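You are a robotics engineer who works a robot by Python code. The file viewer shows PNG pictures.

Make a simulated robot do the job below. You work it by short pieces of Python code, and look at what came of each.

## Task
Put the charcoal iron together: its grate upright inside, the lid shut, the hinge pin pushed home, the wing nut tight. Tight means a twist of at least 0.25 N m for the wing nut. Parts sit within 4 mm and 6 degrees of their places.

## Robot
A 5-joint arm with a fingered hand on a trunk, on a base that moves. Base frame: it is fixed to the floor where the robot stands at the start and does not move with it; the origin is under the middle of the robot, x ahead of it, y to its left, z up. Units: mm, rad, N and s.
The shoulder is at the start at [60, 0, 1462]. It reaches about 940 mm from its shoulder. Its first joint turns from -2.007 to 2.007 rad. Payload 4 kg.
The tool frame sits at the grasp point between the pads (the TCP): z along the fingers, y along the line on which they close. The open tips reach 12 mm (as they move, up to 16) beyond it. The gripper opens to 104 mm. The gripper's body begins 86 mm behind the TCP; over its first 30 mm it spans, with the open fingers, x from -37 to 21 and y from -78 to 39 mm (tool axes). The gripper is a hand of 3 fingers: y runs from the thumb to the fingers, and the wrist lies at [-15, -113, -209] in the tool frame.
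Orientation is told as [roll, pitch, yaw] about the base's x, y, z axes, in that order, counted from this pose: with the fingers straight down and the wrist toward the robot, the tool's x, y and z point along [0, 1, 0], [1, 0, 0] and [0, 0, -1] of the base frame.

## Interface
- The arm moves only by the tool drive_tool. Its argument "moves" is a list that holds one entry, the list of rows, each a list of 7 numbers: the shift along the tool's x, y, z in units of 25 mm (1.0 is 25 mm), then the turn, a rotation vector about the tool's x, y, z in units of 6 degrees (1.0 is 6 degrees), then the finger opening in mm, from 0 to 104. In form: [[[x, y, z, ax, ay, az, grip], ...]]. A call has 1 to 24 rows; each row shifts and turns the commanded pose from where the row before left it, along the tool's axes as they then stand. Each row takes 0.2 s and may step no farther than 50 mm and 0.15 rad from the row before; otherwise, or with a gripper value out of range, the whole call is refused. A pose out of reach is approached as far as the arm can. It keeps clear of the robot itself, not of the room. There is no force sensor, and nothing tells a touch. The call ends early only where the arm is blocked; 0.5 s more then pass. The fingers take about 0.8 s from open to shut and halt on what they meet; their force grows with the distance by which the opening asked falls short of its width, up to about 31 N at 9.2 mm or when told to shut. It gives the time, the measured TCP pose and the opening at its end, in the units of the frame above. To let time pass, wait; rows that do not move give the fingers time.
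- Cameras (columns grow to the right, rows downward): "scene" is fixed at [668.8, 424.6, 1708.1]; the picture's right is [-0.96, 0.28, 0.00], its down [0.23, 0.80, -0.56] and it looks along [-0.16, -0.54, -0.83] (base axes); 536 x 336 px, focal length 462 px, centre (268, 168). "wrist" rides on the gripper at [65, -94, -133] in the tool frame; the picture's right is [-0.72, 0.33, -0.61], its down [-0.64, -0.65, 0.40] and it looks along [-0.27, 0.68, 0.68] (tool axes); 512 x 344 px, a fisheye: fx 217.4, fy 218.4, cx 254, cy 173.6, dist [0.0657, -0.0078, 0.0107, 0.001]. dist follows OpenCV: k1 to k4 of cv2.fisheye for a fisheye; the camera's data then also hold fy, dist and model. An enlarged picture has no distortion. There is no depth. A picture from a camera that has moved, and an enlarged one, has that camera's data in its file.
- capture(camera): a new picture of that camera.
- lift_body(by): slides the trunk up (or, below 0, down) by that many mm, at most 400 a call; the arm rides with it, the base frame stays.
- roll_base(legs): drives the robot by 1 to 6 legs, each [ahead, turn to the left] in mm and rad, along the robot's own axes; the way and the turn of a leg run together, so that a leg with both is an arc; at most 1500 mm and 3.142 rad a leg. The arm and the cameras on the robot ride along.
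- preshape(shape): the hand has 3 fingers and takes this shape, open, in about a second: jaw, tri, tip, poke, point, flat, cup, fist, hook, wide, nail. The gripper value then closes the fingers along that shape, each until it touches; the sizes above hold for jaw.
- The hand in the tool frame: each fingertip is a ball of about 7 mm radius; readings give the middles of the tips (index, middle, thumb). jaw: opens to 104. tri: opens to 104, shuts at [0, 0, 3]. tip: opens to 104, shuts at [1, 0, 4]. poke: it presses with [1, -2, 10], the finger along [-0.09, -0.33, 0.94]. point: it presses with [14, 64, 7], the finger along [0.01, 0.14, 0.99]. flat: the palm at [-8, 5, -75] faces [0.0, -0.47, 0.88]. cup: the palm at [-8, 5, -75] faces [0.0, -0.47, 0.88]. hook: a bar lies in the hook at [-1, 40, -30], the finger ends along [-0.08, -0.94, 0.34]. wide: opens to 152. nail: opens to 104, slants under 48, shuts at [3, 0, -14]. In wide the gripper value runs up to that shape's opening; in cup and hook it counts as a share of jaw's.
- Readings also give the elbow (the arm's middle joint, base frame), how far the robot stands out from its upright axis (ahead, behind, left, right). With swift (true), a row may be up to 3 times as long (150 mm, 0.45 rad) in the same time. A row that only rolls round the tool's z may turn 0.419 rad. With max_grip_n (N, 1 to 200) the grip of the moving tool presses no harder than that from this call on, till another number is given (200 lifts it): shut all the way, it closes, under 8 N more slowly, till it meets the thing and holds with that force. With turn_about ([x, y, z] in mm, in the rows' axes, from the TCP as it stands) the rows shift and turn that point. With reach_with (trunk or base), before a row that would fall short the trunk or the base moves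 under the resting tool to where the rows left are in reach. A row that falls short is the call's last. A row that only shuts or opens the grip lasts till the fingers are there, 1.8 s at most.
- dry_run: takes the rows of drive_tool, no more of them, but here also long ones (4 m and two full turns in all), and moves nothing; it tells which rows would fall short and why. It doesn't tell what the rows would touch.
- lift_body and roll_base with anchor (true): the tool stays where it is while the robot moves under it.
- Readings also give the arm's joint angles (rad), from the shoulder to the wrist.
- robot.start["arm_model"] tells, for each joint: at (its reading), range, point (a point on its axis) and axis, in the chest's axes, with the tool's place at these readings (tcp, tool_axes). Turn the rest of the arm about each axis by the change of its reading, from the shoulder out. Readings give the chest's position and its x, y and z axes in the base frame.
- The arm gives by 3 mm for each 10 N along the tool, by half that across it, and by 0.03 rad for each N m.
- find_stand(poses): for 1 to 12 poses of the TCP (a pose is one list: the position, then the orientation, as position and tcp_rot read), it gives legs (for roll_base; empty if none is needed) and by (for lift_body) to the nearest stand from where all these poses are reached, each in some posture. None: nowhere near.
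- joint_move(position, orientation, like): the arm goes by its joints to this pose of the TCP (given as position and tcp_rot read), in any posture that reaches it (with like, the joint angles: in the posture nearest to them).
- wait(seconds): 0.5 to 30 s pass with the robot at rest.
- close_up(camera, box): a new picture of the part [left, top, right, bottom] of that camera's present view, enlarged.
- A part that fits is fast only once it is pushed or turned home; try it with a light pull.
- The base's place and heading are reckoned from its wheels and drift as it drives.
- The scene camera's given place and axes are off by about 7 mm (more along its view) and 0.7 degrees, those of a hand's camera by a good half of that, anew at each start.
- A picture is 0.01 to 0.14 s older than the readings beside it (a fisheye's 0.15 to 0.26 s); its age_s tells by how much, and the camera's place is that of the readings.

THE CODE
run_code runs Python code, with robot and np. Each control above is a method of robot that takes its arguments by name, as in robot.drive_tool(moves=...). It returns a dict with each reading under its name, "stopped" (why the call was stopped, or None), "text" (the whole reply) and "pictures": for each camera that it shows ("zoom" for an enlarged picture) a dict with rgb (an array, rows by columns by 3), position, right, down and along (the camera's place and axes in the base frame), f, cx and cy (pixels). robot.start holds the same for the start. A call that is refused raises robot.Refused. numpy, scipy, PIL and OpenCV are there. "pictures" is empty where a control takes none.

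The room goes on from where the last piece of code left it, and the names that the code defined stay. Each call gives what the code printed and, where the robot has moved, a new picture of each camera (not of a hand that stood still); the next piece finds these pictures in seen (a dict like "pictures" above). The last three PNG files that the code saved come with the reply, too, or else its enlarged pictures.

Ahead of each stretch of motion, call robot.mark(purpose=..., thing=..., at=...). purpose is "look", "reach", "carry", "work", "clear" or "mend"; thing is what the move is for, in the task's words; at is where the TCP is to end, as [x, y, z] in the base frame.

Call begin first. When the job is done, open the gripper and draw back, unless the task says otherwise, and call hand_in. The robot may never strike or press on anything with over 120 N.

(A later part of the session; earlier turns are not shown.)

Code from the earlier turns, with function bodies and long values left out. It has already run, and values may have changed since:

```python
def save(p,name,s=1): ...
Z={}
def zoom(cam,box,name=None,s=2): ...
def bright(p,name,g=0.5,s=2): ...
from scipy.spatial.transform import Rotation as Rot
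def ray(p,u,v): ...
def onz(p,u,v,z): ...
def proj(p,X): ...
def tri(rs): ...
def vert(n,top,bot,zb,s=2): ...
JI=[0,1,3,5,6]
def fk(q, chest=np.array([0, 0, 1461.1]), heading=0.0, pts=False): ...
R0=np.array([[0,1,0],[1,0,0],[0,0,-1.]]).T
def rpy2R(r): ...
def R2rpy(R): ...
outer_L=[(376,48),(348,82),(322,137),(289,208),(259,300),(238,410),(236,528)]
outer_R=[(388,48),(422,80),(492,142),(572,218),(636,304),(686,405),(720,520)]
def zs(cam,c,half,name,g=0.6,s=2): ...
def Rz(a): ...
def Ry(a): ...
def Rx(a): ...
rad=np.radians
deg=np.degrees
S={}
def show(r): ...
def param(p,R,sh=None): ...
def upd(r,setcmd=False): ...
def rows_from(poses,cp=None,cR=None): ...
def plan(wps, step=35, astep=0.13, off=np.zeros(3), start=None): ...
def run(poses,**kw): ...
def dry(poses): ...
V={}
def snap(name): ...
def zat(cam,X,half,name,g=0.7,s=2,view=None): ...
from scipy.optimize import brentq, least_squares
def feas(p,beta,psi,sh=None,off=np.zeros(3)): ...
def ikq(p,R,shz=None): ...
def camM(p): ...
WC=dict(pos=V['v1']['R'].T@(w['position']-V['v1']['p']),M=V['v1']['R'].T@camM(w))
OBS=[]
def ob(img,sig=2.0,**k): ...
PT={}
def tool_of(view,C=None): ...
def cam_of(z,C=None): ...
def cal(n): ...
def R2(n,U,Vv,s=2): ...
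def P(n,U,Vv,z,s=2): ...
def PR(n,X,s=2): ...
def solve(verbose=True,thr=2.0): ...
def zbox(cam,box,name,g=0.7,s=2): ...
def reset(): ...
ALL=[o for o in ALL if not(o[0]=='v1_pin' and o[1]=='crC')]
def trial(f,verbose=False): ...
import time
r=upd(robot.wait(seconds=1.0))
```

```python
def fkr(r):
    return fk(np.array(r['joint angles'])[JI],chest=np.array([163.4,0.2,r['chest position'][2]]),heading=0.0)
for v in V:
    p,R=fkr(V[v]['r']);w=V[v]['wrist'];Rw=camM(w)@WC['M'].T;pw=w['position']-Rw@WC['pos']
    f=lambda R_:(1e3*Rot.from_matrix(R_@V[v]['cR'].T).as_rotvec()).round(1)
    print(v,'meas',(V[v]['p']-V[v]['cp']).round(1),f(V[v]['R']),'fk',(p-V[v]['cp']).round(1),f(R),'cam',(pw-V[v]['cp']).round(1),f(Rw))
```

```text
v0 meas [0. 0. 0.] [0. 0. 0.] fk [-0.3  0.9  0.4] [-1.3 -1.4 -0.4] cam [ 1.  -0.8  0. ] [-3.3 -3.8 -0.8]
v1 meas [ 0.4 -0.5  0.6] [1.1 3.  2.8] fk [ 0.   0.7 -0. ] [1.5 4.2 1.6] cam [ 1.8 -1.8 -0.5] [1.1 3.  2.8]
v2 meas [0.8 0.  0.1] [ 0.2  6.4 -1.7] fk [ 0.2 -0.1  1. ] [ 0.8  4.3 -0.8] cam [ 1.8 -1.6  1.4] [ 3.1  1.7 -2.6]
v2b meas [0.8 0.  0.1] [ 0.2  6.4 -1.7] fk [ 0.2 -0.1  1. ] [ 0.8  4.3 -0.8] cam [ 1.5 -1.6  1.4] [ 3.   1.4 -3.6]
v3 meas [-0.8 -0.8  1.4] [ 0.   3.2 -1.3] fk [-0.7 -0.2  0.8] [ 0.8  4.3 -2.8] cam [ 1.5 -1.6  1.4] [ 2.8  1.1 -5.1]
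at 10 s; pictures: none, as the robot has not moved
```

```python
def meanR(Rs): return Rot.from_matrix(np.array(Rs)).mean().as_matrix()
def best(r):
    p,R=fkr(r);return (np.array(r['position'])+p)/2,meanR([rpy2R(r['tcp_rot']),R])
for v in V: V[v]['p'],V[v]['R']=best(V[v]['r'])
V['v2']['p']=(V['v2']['p']+V['v3']['p'])/2;V['v2']['R']=meanR([V['v2']['R'],V['v3']['R']])
for n in('v3_grate','v3_lid','v3s_grate'): Z[n]['view']='v2'
_snap=snap
def snap(name):
    _snap(name);V[name]['p'],V[name]['R']=best(S['r'])
import inspect
OBS[:]=[o for o in ALL if o[1][0]!='k']
ob('v3s_grate',kf0=(784,128),kf1=(717,122),kf2=(651,121),kf3=(586,122),kf4=(520,124),kf5=(455,129),kf6=(389,138),kf7=(324,151),kf8=(258,165),kf9=(193,187),kn0=(812,458),kn1=(744,472),kn2=(676,484),kn3=(608,492),kn4=(539,498),kn5=(470,501),kn6=(402,502),kn7=(333,496),kn8=(264,488),kn9=(195,475),kn10=(127,456),kf10=(127,210),tabR=(518,194),tabF=(396,201))
ob('v3_grate',kf0=(36,388),kf1=(92,477),kf2=(150,561),kf3=(212,641),kf4=(275,717),kf5=(338,788),kf6=(403,854),kf7=(474,912),kf8=(543,968),kn0=(488,63),kn1=(559,135),kn2=(624,207),kn3=(684,280),kn4=(739,353),kn5=(790,426),kn6=(836,499),kn7=(876,576),kn8=(912,653),kn9=(941,735),tabR=(558,470),tabF=(678,628))
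reset();solve(['k','tab','hole','lidtip','stud','nose','rear','rin','nut','cr','pin','tc'],thr=2.5)
```

```text
rms 0.41 scene [-6.9  8.8  2.4  1.   1.2  1.4] [3.  2.9 3.5 2.9 2.7 3.7] wrist [ 0.4 -3.3  2.4 -5.8 -4.6  5.4] [0.7 0.8 0.9 2.9 3.1 3.8]
  v0 [-0.  0. -0.  0. -0. -0.]
  v1 [ 0.2  0.1  0.  -0.7 -0.5 -5.3]
  v2 [-0.2 -0.1 -0.   0.9  0.7  4.5]
crA [ 786.8 -250.   860.8] [1.4 1.  1.8]
crB [ 819.7 -228.4  860.4] [1.5 1.1 1.8]
crD [ 795.  -191.4  860.4] [1.3 1.  1.8]
hole [543.  -26.6 859.6] [0.7 0.8 1.4]
kf0 [ 504.4 -166.1  861.4] [0.6 0.7 1.6]
kf1 [ 517.6 -171.   862.2] [0.5 0.7 1.6]
kf2 [ 530.7 -175.2  862.1] [0.5 0.7 1.6]
kf3 [ 544.2 -178.7  862.2] [0.5 0.7 1.6]
kf4 [ 557.8 -181.8  862.6] [0.5 0.7 1.6]
kf5 [ 571.3 -184.3  862.6] [0.5 0.7 1.6]
kf6 [ 585.1 -186.1  862.2] [0.6 0.6 1.6]
kf7 [ 599.1 -186.4  862.4] [0.6 0.6 1.6]
kf8 [ 613.1 -186.7  862.3] [0.6 0.6 1.6]
kn0 [520.7 -84.3 862.3] [0.6 0.7 1.5]
kn1 [534.8 -84.7 862.5] [0.6 0.7 1.5]
kn2 [548.7 -85.8 862.4] [0.6 0.7 1.5]
kn3 [562.5 -87.6 862.5] [0.6 0.7 1.5]
kn4 [576.1 -90.1 862.5] [0.6 0.7 1.5]
kn5 [589.6 -93.1 862.6] [0.6 0.7 1.5]
kn6 [602.9 -96.7 862.5] [0.6 0.7 1.5]
kn7 [ 616.  -101.7  862.8] [0.7 0.6 1.5]
kn8 [ 628.9 -107.3  862.9] [0.7 0.6 1.5]
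kn9 [ 641.7 -114.4  862.6] [0.7 0.6 1.5]
lidtip [542.4 -61.6 859.2] [0.6 0.7 1.4]
nosein [ 698.2 -115.8  930.3] [0.9 0.7 1.4]
nut [ 813.  -108.6  861.7] [1.3 1.1 1.8]
pintip [ 813.8 -256.1  864.9] [1.5 1.1 1.8]
rearL [744.6  91.  929.6] [1.3 1.3 1.5]
rearR [650.7  90.8 929.6] [1.1 1.1 1.4]
rinL [740.   86.8 929.9] [1.3 1.3 1.5]
rinR [654.3  86.8 929.5] [1.1 1.1 1.4]
stud [698.2 -84.  945.8] [0.9 0.7 1.3]
tabF [ 591.7 -140.9  903.1] [0.6 0.6 1.4]
tabR [ 567.1 -135.7  903.1] [0.5 0.6 1.3]
tc [ 468.9 -285.3  850.4] [0.9 1.3 2.3]
at 10 s; pictures: none, as the robot has not moved
```

```python
T=850
def hray(n,U,Vv):
    a,d=R2(n,U,Vv);p,R=tool_of(Z[n]['view']);return R.T@(a-p),R.T@d
print('PIP70',tri([hray('v1_hand',320,555),hray('v1_grate',838,418)]))
print('DIP70',tri([hray('v1_hand',372,578),hray('v1_grate',676,563)]))
def onx(r,x): return r[0]+r[1]*(x-r[0][0])/r[1][0]
print('PIP33',onx(hray('v2_grate',850,197),19),'DIP33',onx(hray('v2_grate',727,327),16))
for x in(8,11,14):print('thIP33',onx(hray('v2_grate',620,727),x),'thIP70',onx(hray('v1_hand',717,155),x),'thMCP',onx(hray('v2_grate',885,765),x-8))
oL=[P('b1',*q,930)[:2] for q in outer_L]+[P('b2',*q,930)[:2] for q in[(252,228),(281,342)]]+[PT['rearL'][:2]]
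oR=[P('b1',*q,930)[:2] for q in outer_R]+[P('b2',*q,930)[:2] for q in[(740,228)]]+[PT['rearR'][:2]]
print(np.array(oL).round(1).tolist());print(np.array(oR).round(1).tolist())
iL=[P('b1',*q,930)[:2] for q in[(304,213),(274,302),(254,410),(252,527)]]+[P('b2',*q,930)[:2] for q in[(267,226),(296,337)]]+[PT['rinL'][:2]]
print(np.array(iL).round(1).tolist())
z=Z['b1'];im=((z['rgb']/255.)**.5*255).astype(np.uint8)
print('floor',P('v2_rear',281,819,858),vert('v2_rear',(653,687),(281,819),858))
o,d=R2('v2_rear',281,819);X=PT['rinL'];t=((X[:2]-o[:2])@d[:2])/(d[:2]@d[:2]);print('floor corner',o+t*d)
```

```text
PIP70 (array([ 16.97 ,  46.107, -36.777]), [0.65, 0.65])
DIP70 (array([ 14.417,  46.047, -11.364]), [0.75, 0.75])
PIP33 [ 19.     31.414 -39.02 ] DIP33 [ 16.     25.313 -14.912]
thIP33 [  8.    -31.346 -15.871] thIP70 [  8.    -47.434 -17.459] thMCP [  0.    -38.004 -48.839]
thIP33 [ 11.    -34.797 -21.848] thIP70 [ 11.    -47.72  -23.546] thMCP [  3.    -40.727 -52.571]
thIP33 [ 14.    -38.249 -27.825] thIP70 [ 14.    -48.006 -29.633] thMCP [  6.    -43.451 -56.303]
[[698.0, -119.6], [706.3, -111.5], [715.0, -97.3], [725.9, -79.3], [736.7, -55.8], [745.9, -27.7], [750.8, 2.6], [751.4, 30.8], [749.3, 59.8], [744.6, 91.0]]
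[[695.1, -118.8], [688.6, -107.0], [675.4, -84.4], [660.8, -57.8], [650.9, -30.1], [645.2, -0.3], [644.0, 31.0], [646.1, 60.9], [650.7, 90.8]]
[[722.7, -76.9], [733.4, -54.3], [742.3, -26.7], [747.3, 3.3], [748.1, 31.2], [746.0, 59.6], [740.0, 86.8]]
floor [744.002  90.51  858.   ] (array([744.002,  90.51 , 858.   ]), array([743.318,  90.923, 927.121]))
floor corner [741.278  86.023 862.031]
at 10 s; pictures: none, as the robot has not moved
```

```python
gh=rad(-11.4);psi=gh+np.pi/2
hv=np.array([np.cos(psi),np.sin(psi),0]);xv=np.array([-np.sin(psi),np.cos(psi),0])
G=np.array([579.4,-138.3,0])+2.5*xv+0.3*hv
robot.mark(purpose='reach',thing='grate',at=[float(G[0]),float(G[1]),886])
ps=plan([(G+[0,0,935],0,psi,34,30),(G+[0,0,912],0,psi,34,15)]);d=dry(ps)
if 'would fall short' not in d['text']:
    r=run(ps);r=upd(robot.wait(seconds=0.5))
    snap('v4')
    zat('wrist',[579,-138,890],60,'v4_grate',0.6)
    zat('scene',[579,-138,900],52,'v4s',0.7)
```

```text
every row is in reach
fingertips at the last pose, as now bent (base frame): [[574.0, -119.0, 895.0], [591.0, -122.0, 895.0], [573.0, -159.0, 925.0]]
t 11.1 pos [577.8, -137.5, 913.4] rot [0.003, 0.646, 1.38] w 32.3 stopped None
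  tips [[5.8, 24.5, 4.0], [-10.6, 24.4, 3.5], [0.3, -24.6, 3.4]] q [0.272, 1.257, 0.0, 1.833, 0.0, 0.056, -1.648] chest [163.1, 0.7, 1431.5] [163.6, -2.3, 0.001]
  err [0.79 0.01 1.4 ] rot err deg [-0.03  0.15  0.36]
v4_grate f 858.5 c [243.1 209.5]
v4s f 2378.7 c [235.5 161.3]
at 12 s; pictures: scene, wrist, v4_grate.png, v4s.png
```

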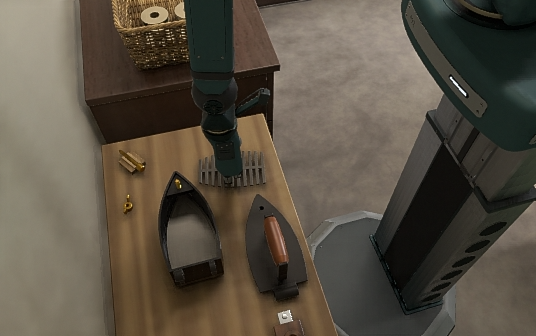

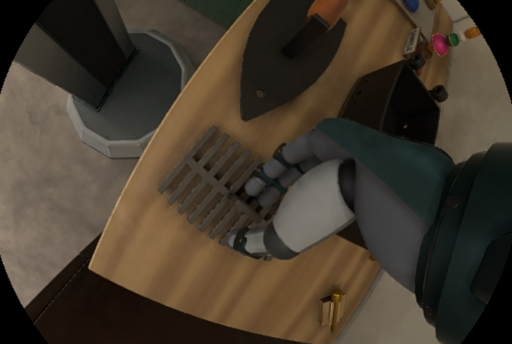

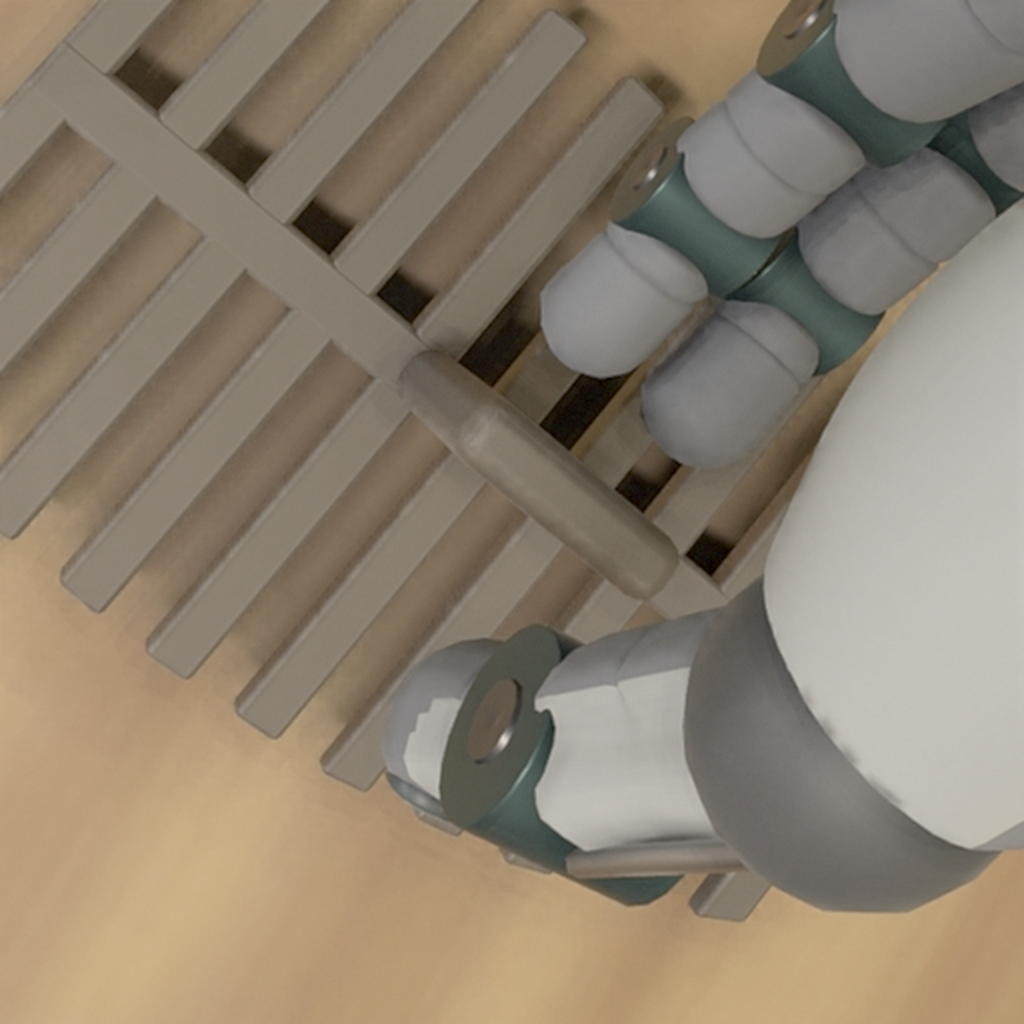

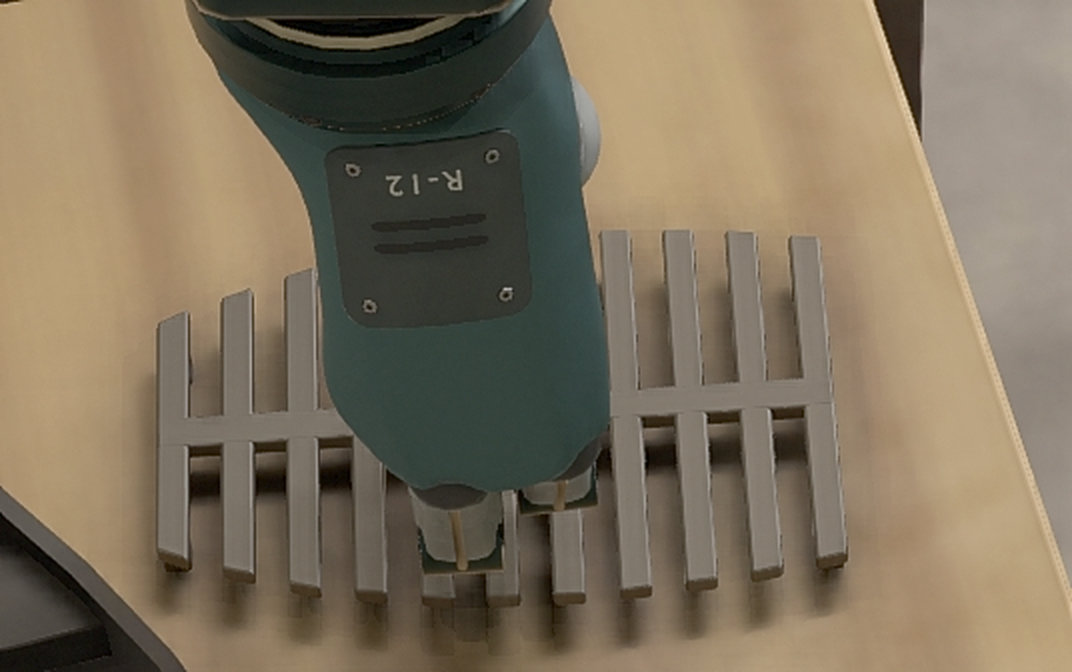

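```python
ob('v4s',1.5,HA=(506,295),HB=(492,156),HC=(370,306),HD=(352,170))
ob('v4_grate',3,kf2=(79,596),kf3=(168,664),kf4=(256,726),kf5=(344,780),kn3=(570,24),kn4=(648,93),tabR=(484,430),tabF=(652,570))
zat('wrist',[545,-30,865],45,'v4_lid',0.5)
zat('wrist',[700,80,925],36,'v4_rear',0.4)
solve(['tab','hole','rear','stud'],thr=2.5)
p,R=tool_of('v4');c=(PT['tabR']+PT['tabF'])/2-p;print(c@hv,c@xv,c[2],p-S['cp'])
```

```text
v4_lid f 1080.9 c [260.2  96.1]
v4_rear f 746.4 c [420.7  93.8]
rms 2.03 scene [-8.3  6.9 -1.  -1.  -1.9 -0.9] [2.9 2.8 3.3 2.8 2.8 3.8] wrist [  1.9  -3.9   2.5 -11.4  -2.9  14.8] [0.8 0.7 1.  2.9 2.9 4.2]
  v0 [ 0.2  0.1 -0.3 -0.2  0.1 -0.3]
  v1 [ 0.3 -0.3  0.3 -0.8 -0.1 -0.4]
  v2 [ 0.4 -0.1  0.3  0.9 -1.1 11.9]
  v4 [ -4.5   0.3  -0.4   0.2   1.7 -62.2]
  big v3s_grate kf2 [-4.2 -3.3]
  big v3s_grate kf3 [-4.6 -3.9]
  big v3s_grate kf4 [-4.1 -4.7]
  big v3s_grate kf5 [-3.5 -5.5]
  big v3s_grate tabR [3.8 6. ]
  big v3s_grate tabF [0.3 6.9]
  big v3_grate tabF [-7.6 -2.5]
  big v4s HD [ 1.2 -4. ]
  big v4_grate kf2 [-35.3 -10.8]
  big v4_grate kf3 [-31.2 -12.7]
  big v4_grate kf4 [-26.4 -12.8]
  big v4_grate kf5 [-23.8 -12.4]
  big v4_grate kn3 [ 3.2 12.7]
  big v4_grate kn4 [6.3 7.4]
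  big v4_grate tabR [36.4 23.6]
  big v4_grate tabF [40.6 10.9]
hole [543.8 -27.  862.1] [0.8 0.7 1.4]
rearL [744.2  90.  933.2] [1.3 1.3 1.5]
rearR [650.8  90.  932.6] [1.1 1.1 1.4]
stud [697.7 -84.3 948.2] [0.9 0.7 1.3]
tabF [ 591.2 -140.9  902.7] [0.6 0.7 1.8]
tabR [ 566.8 -135.4  903.1] [0.6 0.6 1.7]
-0.3489065606618282 -6.416715231708586 -10.480204477595294 [-4.199  0.968  1.372]
at 12 s; pictures: v4_lid.png, v4_rear.png
```

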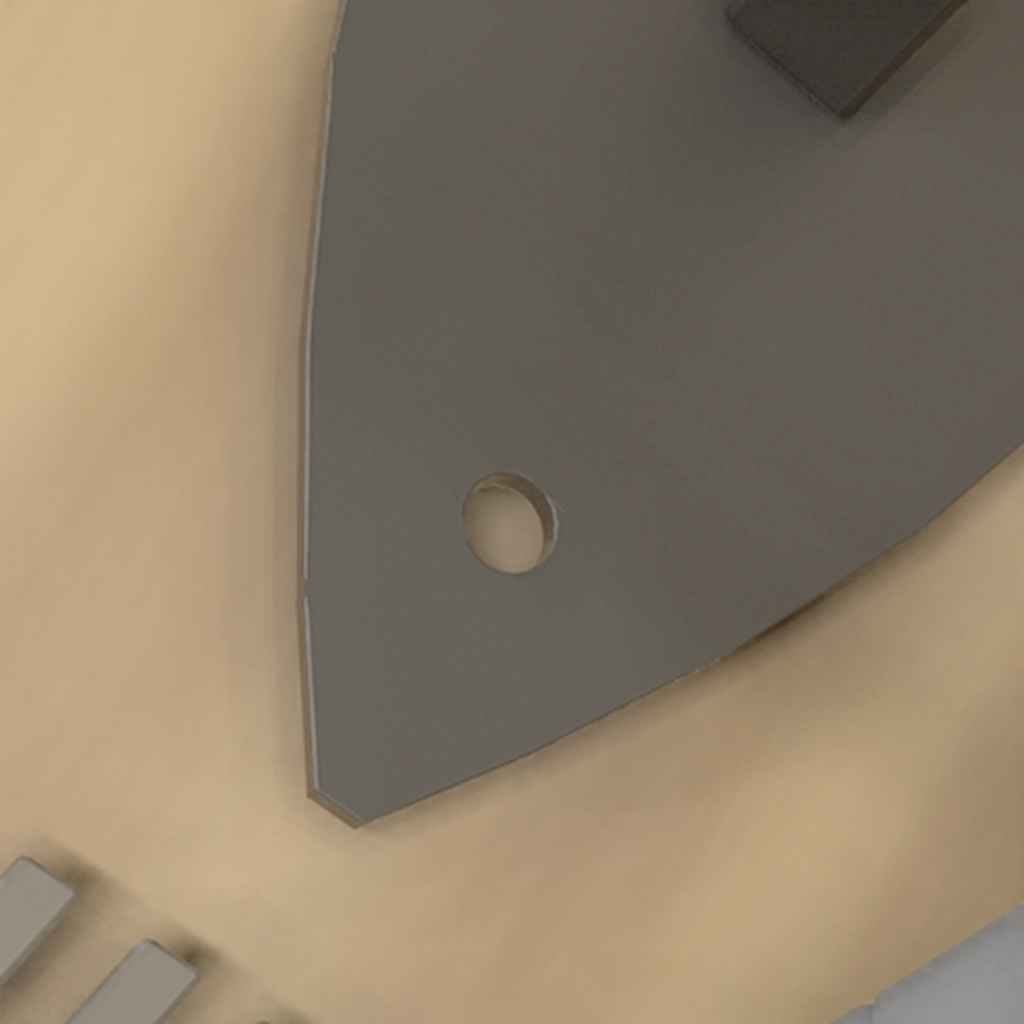

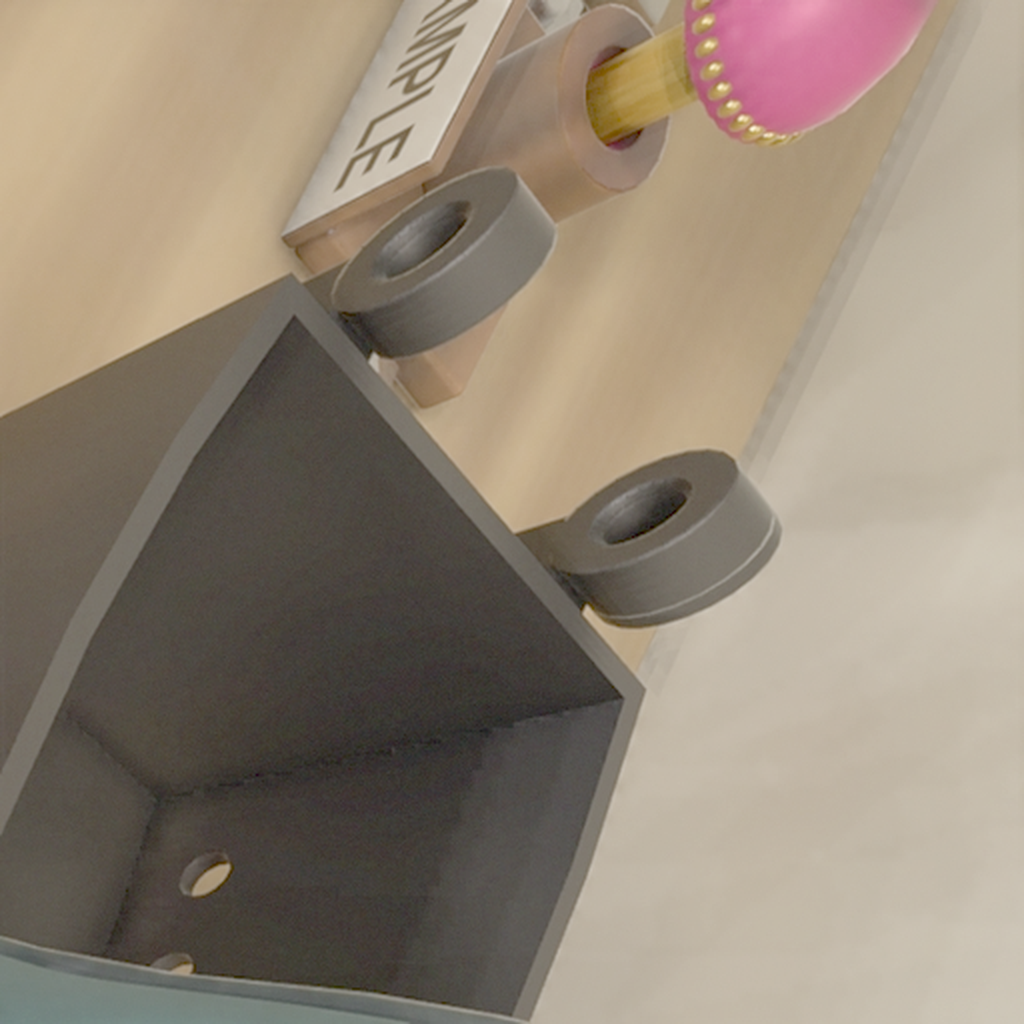

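```python
OBS[:]=[o for o in OBS if o[0]!='v4_grate']
ob('v4_grate',3,kf3=(79,596),kf4=(168,664),kf5=(256,726),kf6=(344,780),kn3=(570,24),kn4=(648,93),tabR=(484,430),tabF=(652,570))
ob('v4_lid',2,hole=(511,523),lidtip=(340,803))
ob('v4_rear',2,rearL=(646,691),rearR=(291,274),rinL=(624,698),rinR=(294,316),boreN=(427,238),boreF=(643,512))
ob('v2_rear',2,boreN=(497,231),boreF=(675,519))
reset();solve(['tab','hole','rear','stud','bore','tc','kf5'],thr=2.5)
p,R=tool_of('v4');c=(PT['tabR']+PT['tabF'])/2-p;print(c@hv,c@xv,c[2],p-S['cp'])
```

```text
rms 0.44 scene [-5.9  7.8  2.   1.1  0.6 -1. ] [2.7 2.6 3.1 2.6 2.5 3.1] wrist [ 0.5 -3.6  2.1 -6.1 -4.7  5.3] [0.7 0.7 0.9 2.7 2.8 3.2]
  v0 [-0.   0.1 -0.1 -0.1 -0.1 -0.1]
  v1 [ 0.4  0.   0.1 -0.6 -0.4 -7.8]
  v2 [-0.  -0.1 -0.   1.1  0.3  2.3]
  v4 [-0.3 -0.   0.  -0.2  0.3  0.9]
boreF [722.6 104.  934.3] [1.6 1.8 1.6]
boreN [664.5 104.1 934.5] [1.3 1.8 1.6]
hole [543.6 -26.6 860.4] [0.6 0.6 1.3]
kf5 [ 571.5 -184.1  863.5] [0.5 0.6 1.4]
rearL [745.   90.4 930.3] [1.2 1.1 1.4]
rearR [651.2  90.4 930.2] [1.  1.  1.2]
stud [698.4 -84.2 946.5] [0.8 0.7 1.2]
tabF [ 591.7 -140.8  903.3] [0.5 0.5 1.2]
tabR [ 567.1 -135.6  903.5] [0.5 0.5 1.2]
tc [ 468.9 -284.8  850.8] [0.8 1.2 2.2]
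-0.8140497630892762 -2.6203383160573215 -10.444194869490957 [-0.011  0.627  1.816]
at 12 s; pictures: none, as the robot has not moved
```

```python
G2=G-0.5*hv
ps=plan([(G2+[0,0,900],0,psi,28,15),(G2+[0,0,891],0,psi,24,15),(G2+[0,0,885.5],0,psi,24,15)])
ps.append((ps[-1][0],ps[-1][1],0))
r=run(ps,max_grip_n=12);r=upd(robot.wait(seconds=0.5));show(r)
snap('v5')
zat('wrist',[579,-138,890],70,'v5_grate',0.6)
zat('scene',[579,-138,880],52,'v5s',0.7)
```

```text
t 13.2 pos [577.2, -138.0, 885.9] rot [0.003, 0.646, 1.38] w 20.2 stopped None
  tips [[6.2, 15.0, 2.9], [-10.9, 14.9, 4.4], [-0.1, -17.5, 2.6]] q [0.272, 1.332, 0.0, 1.772, 0.0, 0.042, -1.649] chest [163.1, 0.5, 1431.5] [163.6, -2.3, 0.001]
  err [0.29 0.   0.4 ] rot err deg [-0.03  0.15  0.36]
t 13.8 pos [577.2, -138.1, 885.9] rot [0.003, 0.646, 1.38] w 16.5 stopped None
  tips [[6.5, 12.4, 3.9], [-11.1, 13.7, 3.4], [0.6, -13.2, 1.6]] q [0.272, 1.332, 0.0, 1.772, 0.0, 0.042, -1.649] chest [163.1, 0.6, 1431.5] [163.6, -2.3, 0.001]
  err [ 0.29 -0.1   0.4 ] rot err deg [-0.03  0.15  0.36]
v5_grate f 713.7 c [252.6 217.8]
v5s f 2378.7 c [236.  166.6]
at 14 s; pictures: scene, wrist, v5_grate.png, v5s.png
```

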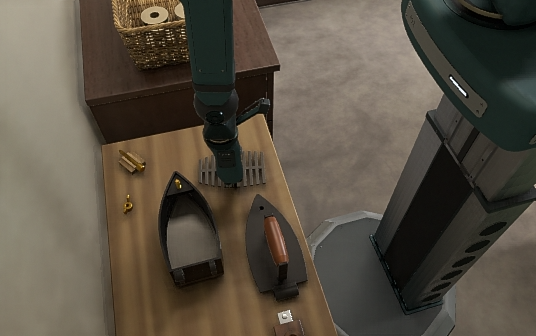

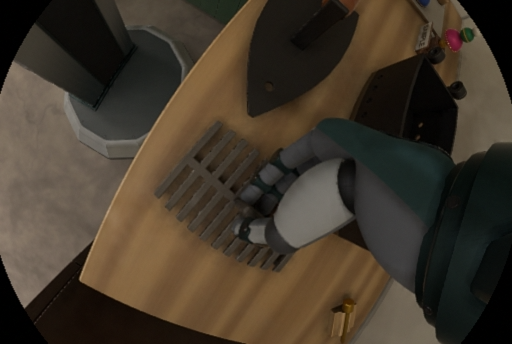

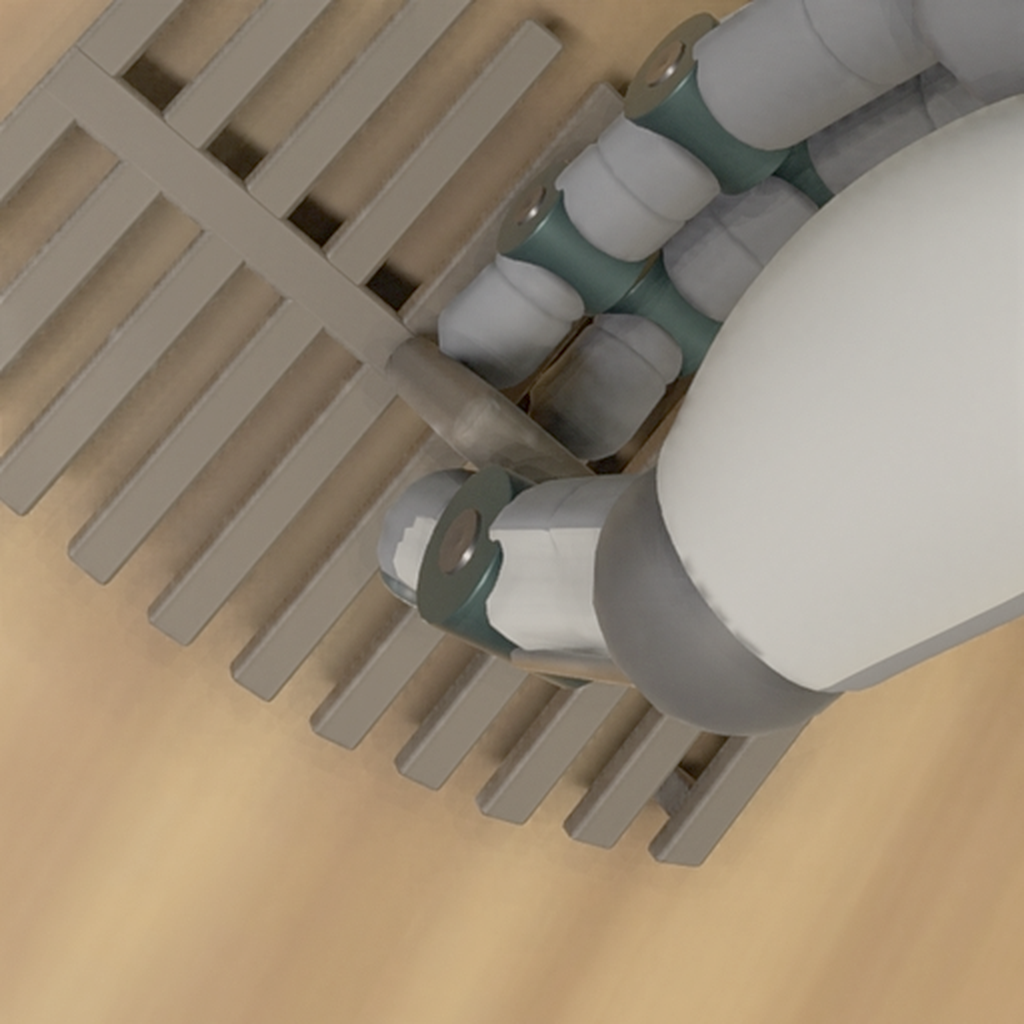

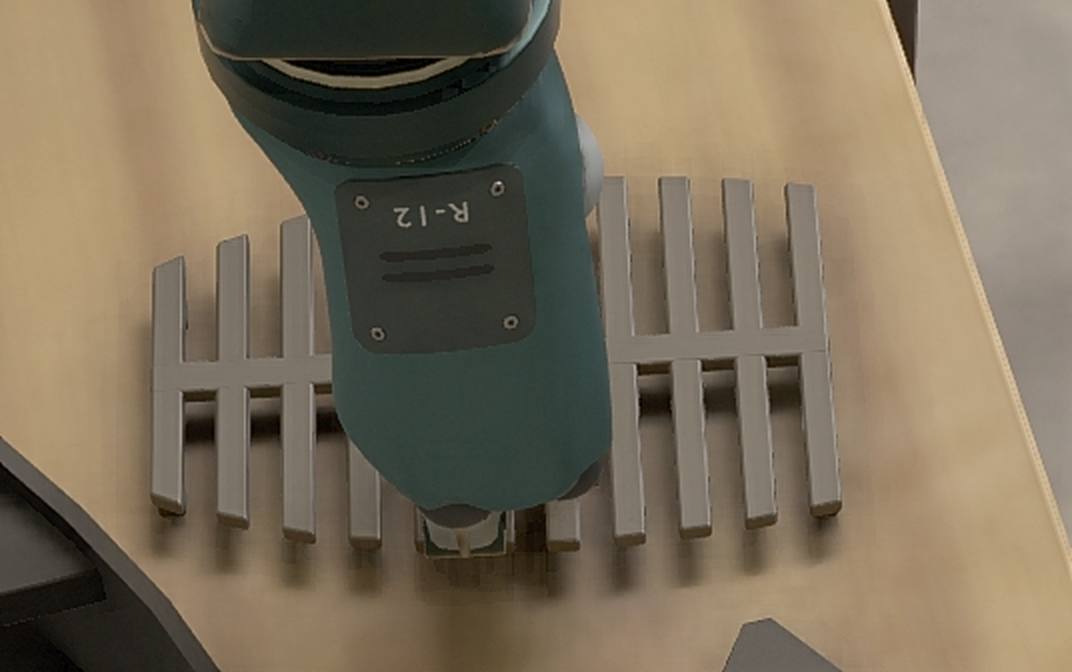

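```python
robot.mark(purpose='carry',thing='grate',at=[698,14,900])
ps=[(S['cp'].copy(),S['cR'].copy(),0)]+plan([(G2+[0,0,897]+3*hv,0,psi,0,5),(G2+[0,0,935]+6*hv,0,psi,0,10)])
r=run(ps,max_grip_n=200);r=upd(robot.wait(seconds=0.5));show(r)
snap('v6')
zat('wrist',S['p']+[0,0,-20],85,'v6_grate',0.6)
zat('scene',S['p']+[0,0,-20],52,'v6s',0.7)
```

```text
t 15.8 pos [578.4, -130.1, 933.6] rot [0.003, 0.646, 1.38] w 6.3 stopped None
  tips [[6.4, 7.1, 2.7], [-10.8, 9.2, 2.3], [-0.4, -7.9, 1.4]] q [0.257, 1.192, 0.0, 1.885, 0.0, 0.068, -1.634] chest [163.2, 0.4, 1431.5] [163.6, -2.3, 0.001]
  err [ 0.3   2.02 -1.4 ] rot err deg [-0.03  0.15  0.36]
t 16.4 pos [578.5, -131.3, 935.6] rot [0.003, 0.646, 1.38] w 4.6 stopped None
  tips [[5.7, 7.2, 3.8], [-11.1, 8.0, 2.6], [-0.4, -7.9, 1.4]] q [0.257, 1.19, 0.0, 1.885, 0.0, 0.068, -1.634] chest [163.3, 0.4, 1431.5] [163.6, -2.3, 0.001]
  err [0.4  0.82 0.6 ] rot err deg [-0.03  0.15  0.36]
v6_grate f 572.5 c [243.6 208.3]
v6s f 2378.7 c [236.  159.5]
at 16 s; pictures: scene, wrist, v6_grate.png, v6s.png
```

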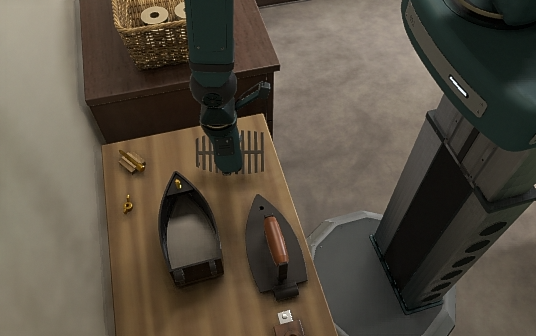

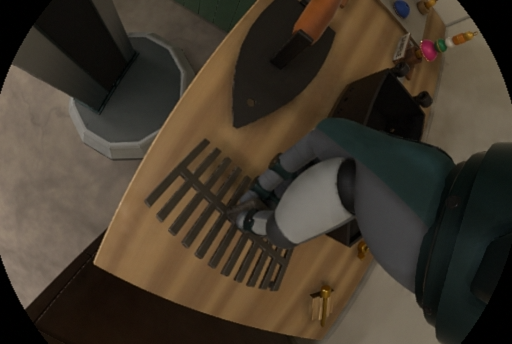

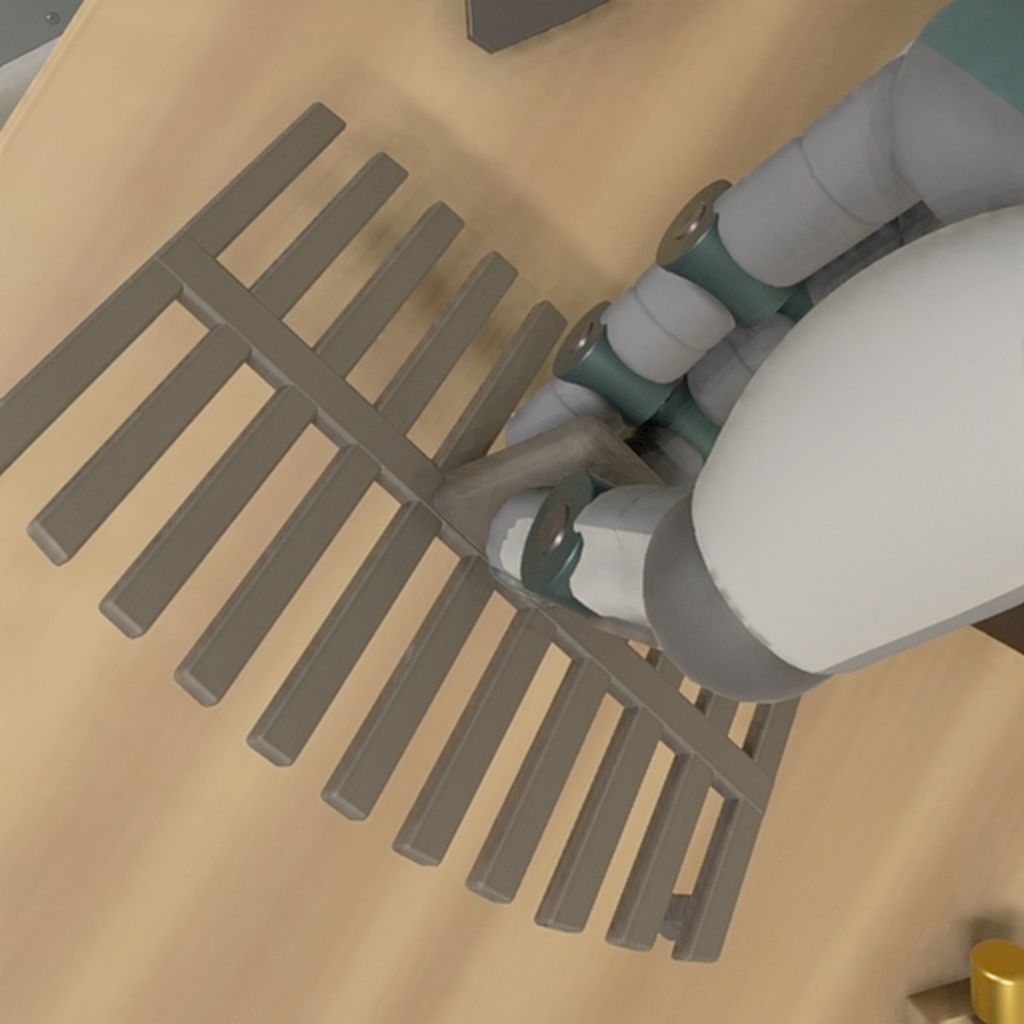

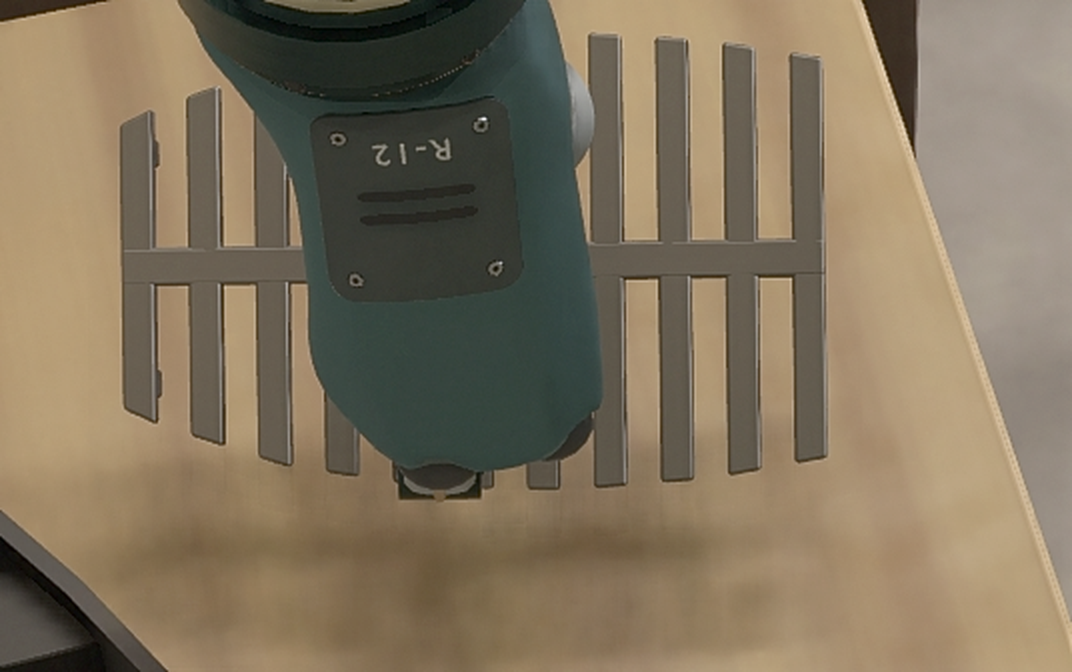

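```python
ob('v6s',1.5,HA=(496,268),HB=(481,124),HC=(356,280),HD=(338,138));ob('v5s',1.5,HA=(511,322),HB=(498,188),HC=(377,333),HD=(362,202))
solve(False,thr=2.5)
hw=[np.linalg.norm(PT['kf%d'%i]-PT['kn%d'%i])/2 for i in range(9)]+[35.8,30.0];print(np.round(hw,1))
# grate frame: x to the rear, y to the finger side, z down (like the tool); origin at the top of the middle bar
GM={}
for i in range(11):
    GM['f%d'%i]=np.array([(5-i)*13.83,-hw[i],0]);GM['n%d'%i]=np.array([(5-i)*13.83,hw[i],0])
def fitpose(model,obs,view,x0=None,verbose=True):
    p,R=tool_of(view)
    def res(x):
        Rg=Rot.from_rotvec(x[3:]).as_matrix();o=[]
        for img,n,U,Vv in obs: o+=list(PR(img,p+R@(x[:3]+Rg@model[n]))[0]-[U,Vv])
        return np.array(o)
    s=least_squares(res,x0 if x0 is not None else np.array([0,0,25,0,0,0.]),loss='soft_l1',f_scale=3)
    if verbose: print('pos in tool',s.x[:3].round(2),'rot deg',deg(s.x[3:]).round(2),'res',s.fun.round(0).reshape(-1,2).tolist())
    return s.x[:3],Rot.from_rotvec(s.x[3:]).as_matrix()
o1=[('v6_grate',n,*q) for n,q in dict(n0=(331,113),n1=(394,163),n2=(453,212),n3=(507,262),n4=(556,311),f1=(52,538),f2=(123,615),f3=(198,684),f4=(271,745),f5=(346,799),f6=(418,848),f7=(491,886),f8=(561,920),f9=(630,942),f10=(696,957)).items()]
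o2=[('v6s',n,*q) for n,q in dict(f0=(806,55),f1=(739,45),f2=(671,38),f3=(605,35),f9=(203,92),f10=(136,118),n0=(811,458),n1=(744,471),n2=(677,480),n3=(610,485),n4=(543,488),n7=(342,473),n8=(276,461),n9=(208,440),n10=(140,415)).items()]
fitpose(GM,o1,'v6');gp,gR=fitpose(GM,o1+o2,'v6')
```

```text
rms 0.43 scene [-5.5  8.1  2.5  1.2  0.6 -1.5] [2.7 2.5 2.9 2.6 2.4 3. ] wrist [ 0.6 -3.7  2.  -6.2 -4.4  5.7] [0.6 0.7 0.9 2.7 2.7 3.1]
  v0 [-0.1  0.1 -0.1 -0.1 -0.1 -0. ]
  v1 [ 0.4  0.1  0.  -0.7 -0.3 -7.9]
  v2 [ 0.1 -0.1 -0.1  1.   0.4  2.2]
  v4 [-0.2  0.1 -0.1 -0.4  0.4  0.9]
  v5 [ 0.2 -0.2  0.1  0.3  0.  -0.2]
  v6 [-0.4  0.   0.   0.1 -0.3  0.3]
[41.7 44.  45.6 46.5 46.8 46.5 45.5 43.1 40.4 35.8 30. ]
pos in tool [-4.71  1.93 26.46] rot deg [-3.72  2.1   3.88] res [[2.0, 1.0], [1.0, 0.0], [-1.0, 0.0], [-1.0, -1.0], [-0.0, -0.0], [-1.0, -0.0], [1.0, -1.0], [0.0, -1.0], [1.0, -0.0], [-1.0, 2.0], [-1.0, 2.0], [-1.0, 2.0], [-1.0, 1.0], [0.0, -2.0], [2.0, -6.0]]
pos in tool [-4.14  1.28 25.51] rot deg [-3.04  3.01  3.57] res [[-0.0, -3.0], [-1.0, -3.0], [-3.0, -2.0], [-3.0, -3.0], [-3.0, -2.0], [-3.0, 0.0], [0.0, -0.0], [0.0, 0.0], [2.0, 2.0], [0.0, 4.0], [0.0, 5.0], [0.0, 4.0], [-1.0, 3.0], [-0.0, -1.0], [1.0, -5.0], [-1.0, 2.0], [-1.0, 2.0], [0.0, 2.0], [-0.0, 1.0], [1.0, 0.0], [1.0, 3.0], [-1.0, 3.0], [-1.0, 1.0], [-1.0, 1.0], [-1.0, 1.0], [-1.0, 0.0], [-0.0, -0.0], [-1.0, -1.0], [-1.0, -1.0], [0.0, -4.0]]
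at 16 s; pictures: none, as the robot has not moved
```

```python
def place(op,oR,gp,gR,wts=(1,1,1),x0=(0.3,0.)):
    # beta, psi that bring a held thing (gp,gR in the tool) nearest to orientation oR with its origin at op
    def res(x):
        R=feas(op,x[0],x[1],off=gp);return np.array(wts)*Rot.from_matrix(R@gR@oR.T).as_rotvec()
    s=least_squares(res,x0);R=feas(op,*s.x,off=gp)
    return s.x[0],s.x[1],op-R@gp,deg(s.fun/np.array(wts))
gR=Rot.from_rotvec(rad([-3.3,2.7,3.7])).as_matrix();gp=np.array([-4.3,1.5,25.8])
Rg=Rz(rad(0.1))@R0
seat=np.array([698.2,11.0,874.])
b,pp,tp,e=place(seat+[0,0,78],Rg,gp,gR);print(deg(b),deg(pp),tp,e)
ps=plan([([590,-115,985],rad(5),rad(68),0,28),([645,-55,1008],rad(22),rad(32),0,28),([690,5,995],b-rad(2),pp+rad(4),0,28),(tp,b,pp,0,15)],astep=0.11);print(len(ps));d=dry(ps)
cor=np.array([[72,42,0],[72,-42,0],[0,47,4],[0,-47,4],[-72,30,0],[-72,-30,0],[69,33,12],[69,-33,12],[-69,20,12],[-69,-20,12]])
for p,R,g in ps: X=p+(R@(gp+(gR@cor.T).T).T).T;print(p.round(0),X[X[:,2].argmin()].round(0))
```

```text
33.65162425176949 4.743036282374499 [697.843  16.322 977.65 ] [0.289 0.003 0.171]
16
every row is in reach
fingertips at the last pose, as now bent (base frame): [[705.0, 23.0, 974.0], [706.0, 6.0, 976.0], [690.0, 16.0, 978.0]]
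[ 584. -124.  960.] [529. -95. 908.]
[ 590. -115.  985.] [541. -81. 930.]
[ 598. -106.  988.] [554. -68. 932.]
[606. -98. 992.] [568. -56. 933.]
[614. -89. 995.] [582. -44. 936.]
[621. -81. 998.] [597. -31. 939.]
[ 629.  -72. 1001.] [612. -20. 942.]
[ 637.  -64. 1005.] [627.  -8. 946.]
[ 645.  -55. 1008.] [642.   2. 951.]
[ 654.  -43. 1005.] [658.  16. 950.]
[ 663.  -31. 1003.] [673.  30. 951.]
[ 672.  -19. 1000.] [688.  43. 951.]
[681.  -7. 998.] [703.  56. 952.]
[690.   5. 995.] [718.  69. 954.]
[694.  11. 986.] [725.  75. 947.]
[698.  16. 978.] [719. -58. 940.]
at 16 s; pictures: scene, wrist
```

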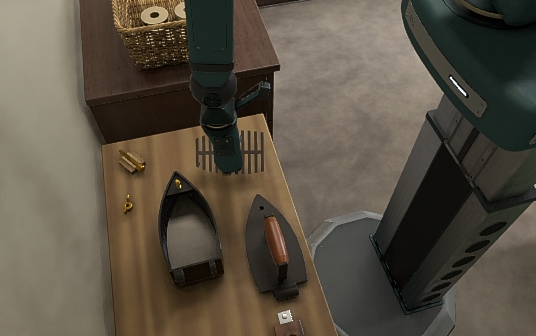

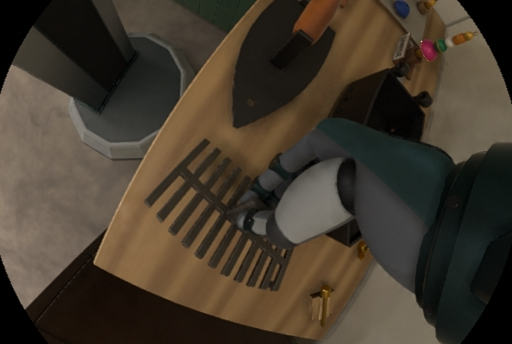

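```python
ps=plan([([590,-115,995],rad(5),rad(68),0,28),([645,-55,1020],rad(22),rad(32),0,28),([690,7,1000],b-rad(2),pp+rad(4),0,28),(tp,b,pp,0,15)],astep=0.11)
r=run(ps);r=upd(robot.wait(seconds=0.5));show(r)
snap('v7')
zat('wrist',S['p']+[0,0,-30],95,'v7_grate',0.6)
zat('scene',S['p']+[0,0,-35],75,'v7s',0.6)
```

```text
t 20.3 pos [697.7, 17.0, 977.3] rot [-0.038, 0.059, 0.068] w 4.7 stopped None
  tips [[5.3, 7.5, 3.3], [-10.5, 8.0, 2.3], [0.9, -7.7, 0.3]] q [-0.01, 1.115, 0.0, 1.984, 0.0, -0.545, -0.07] chest [163.4, 0.7, 1431.5] [163.6, -2.3, 0.001]
  err [-0.14  0.68 -0.35] rot err deg [ 0.13  0.02 -0.02]
t 20.8 pos [697.2, 16.9, 977.3] rot [-0.04, 0.059, 0.068] w 4.7 stopped None
  tips [[5.3, 7.5, 3.3], [-10.5, 8.0, 2.3], [0.9, -7.7, 0.3]] q [-0.01, 1.115, 0.0, 1.984, 0.0, -0.545, -0.072] chest [163.3, 0.6, 1431.5] [163.6, -2.3, 0.001]
  err [-0.64  0.58 -0.35] rot err deg [ 0.01  0.01 -0.02]
v7_grate f 479.5 c [227.4 220.8]
v7s f 1649.4 c [191.8 229. ]
at 21 s; pictures: scene, wrist, v7_grate.png, v7s.png
```

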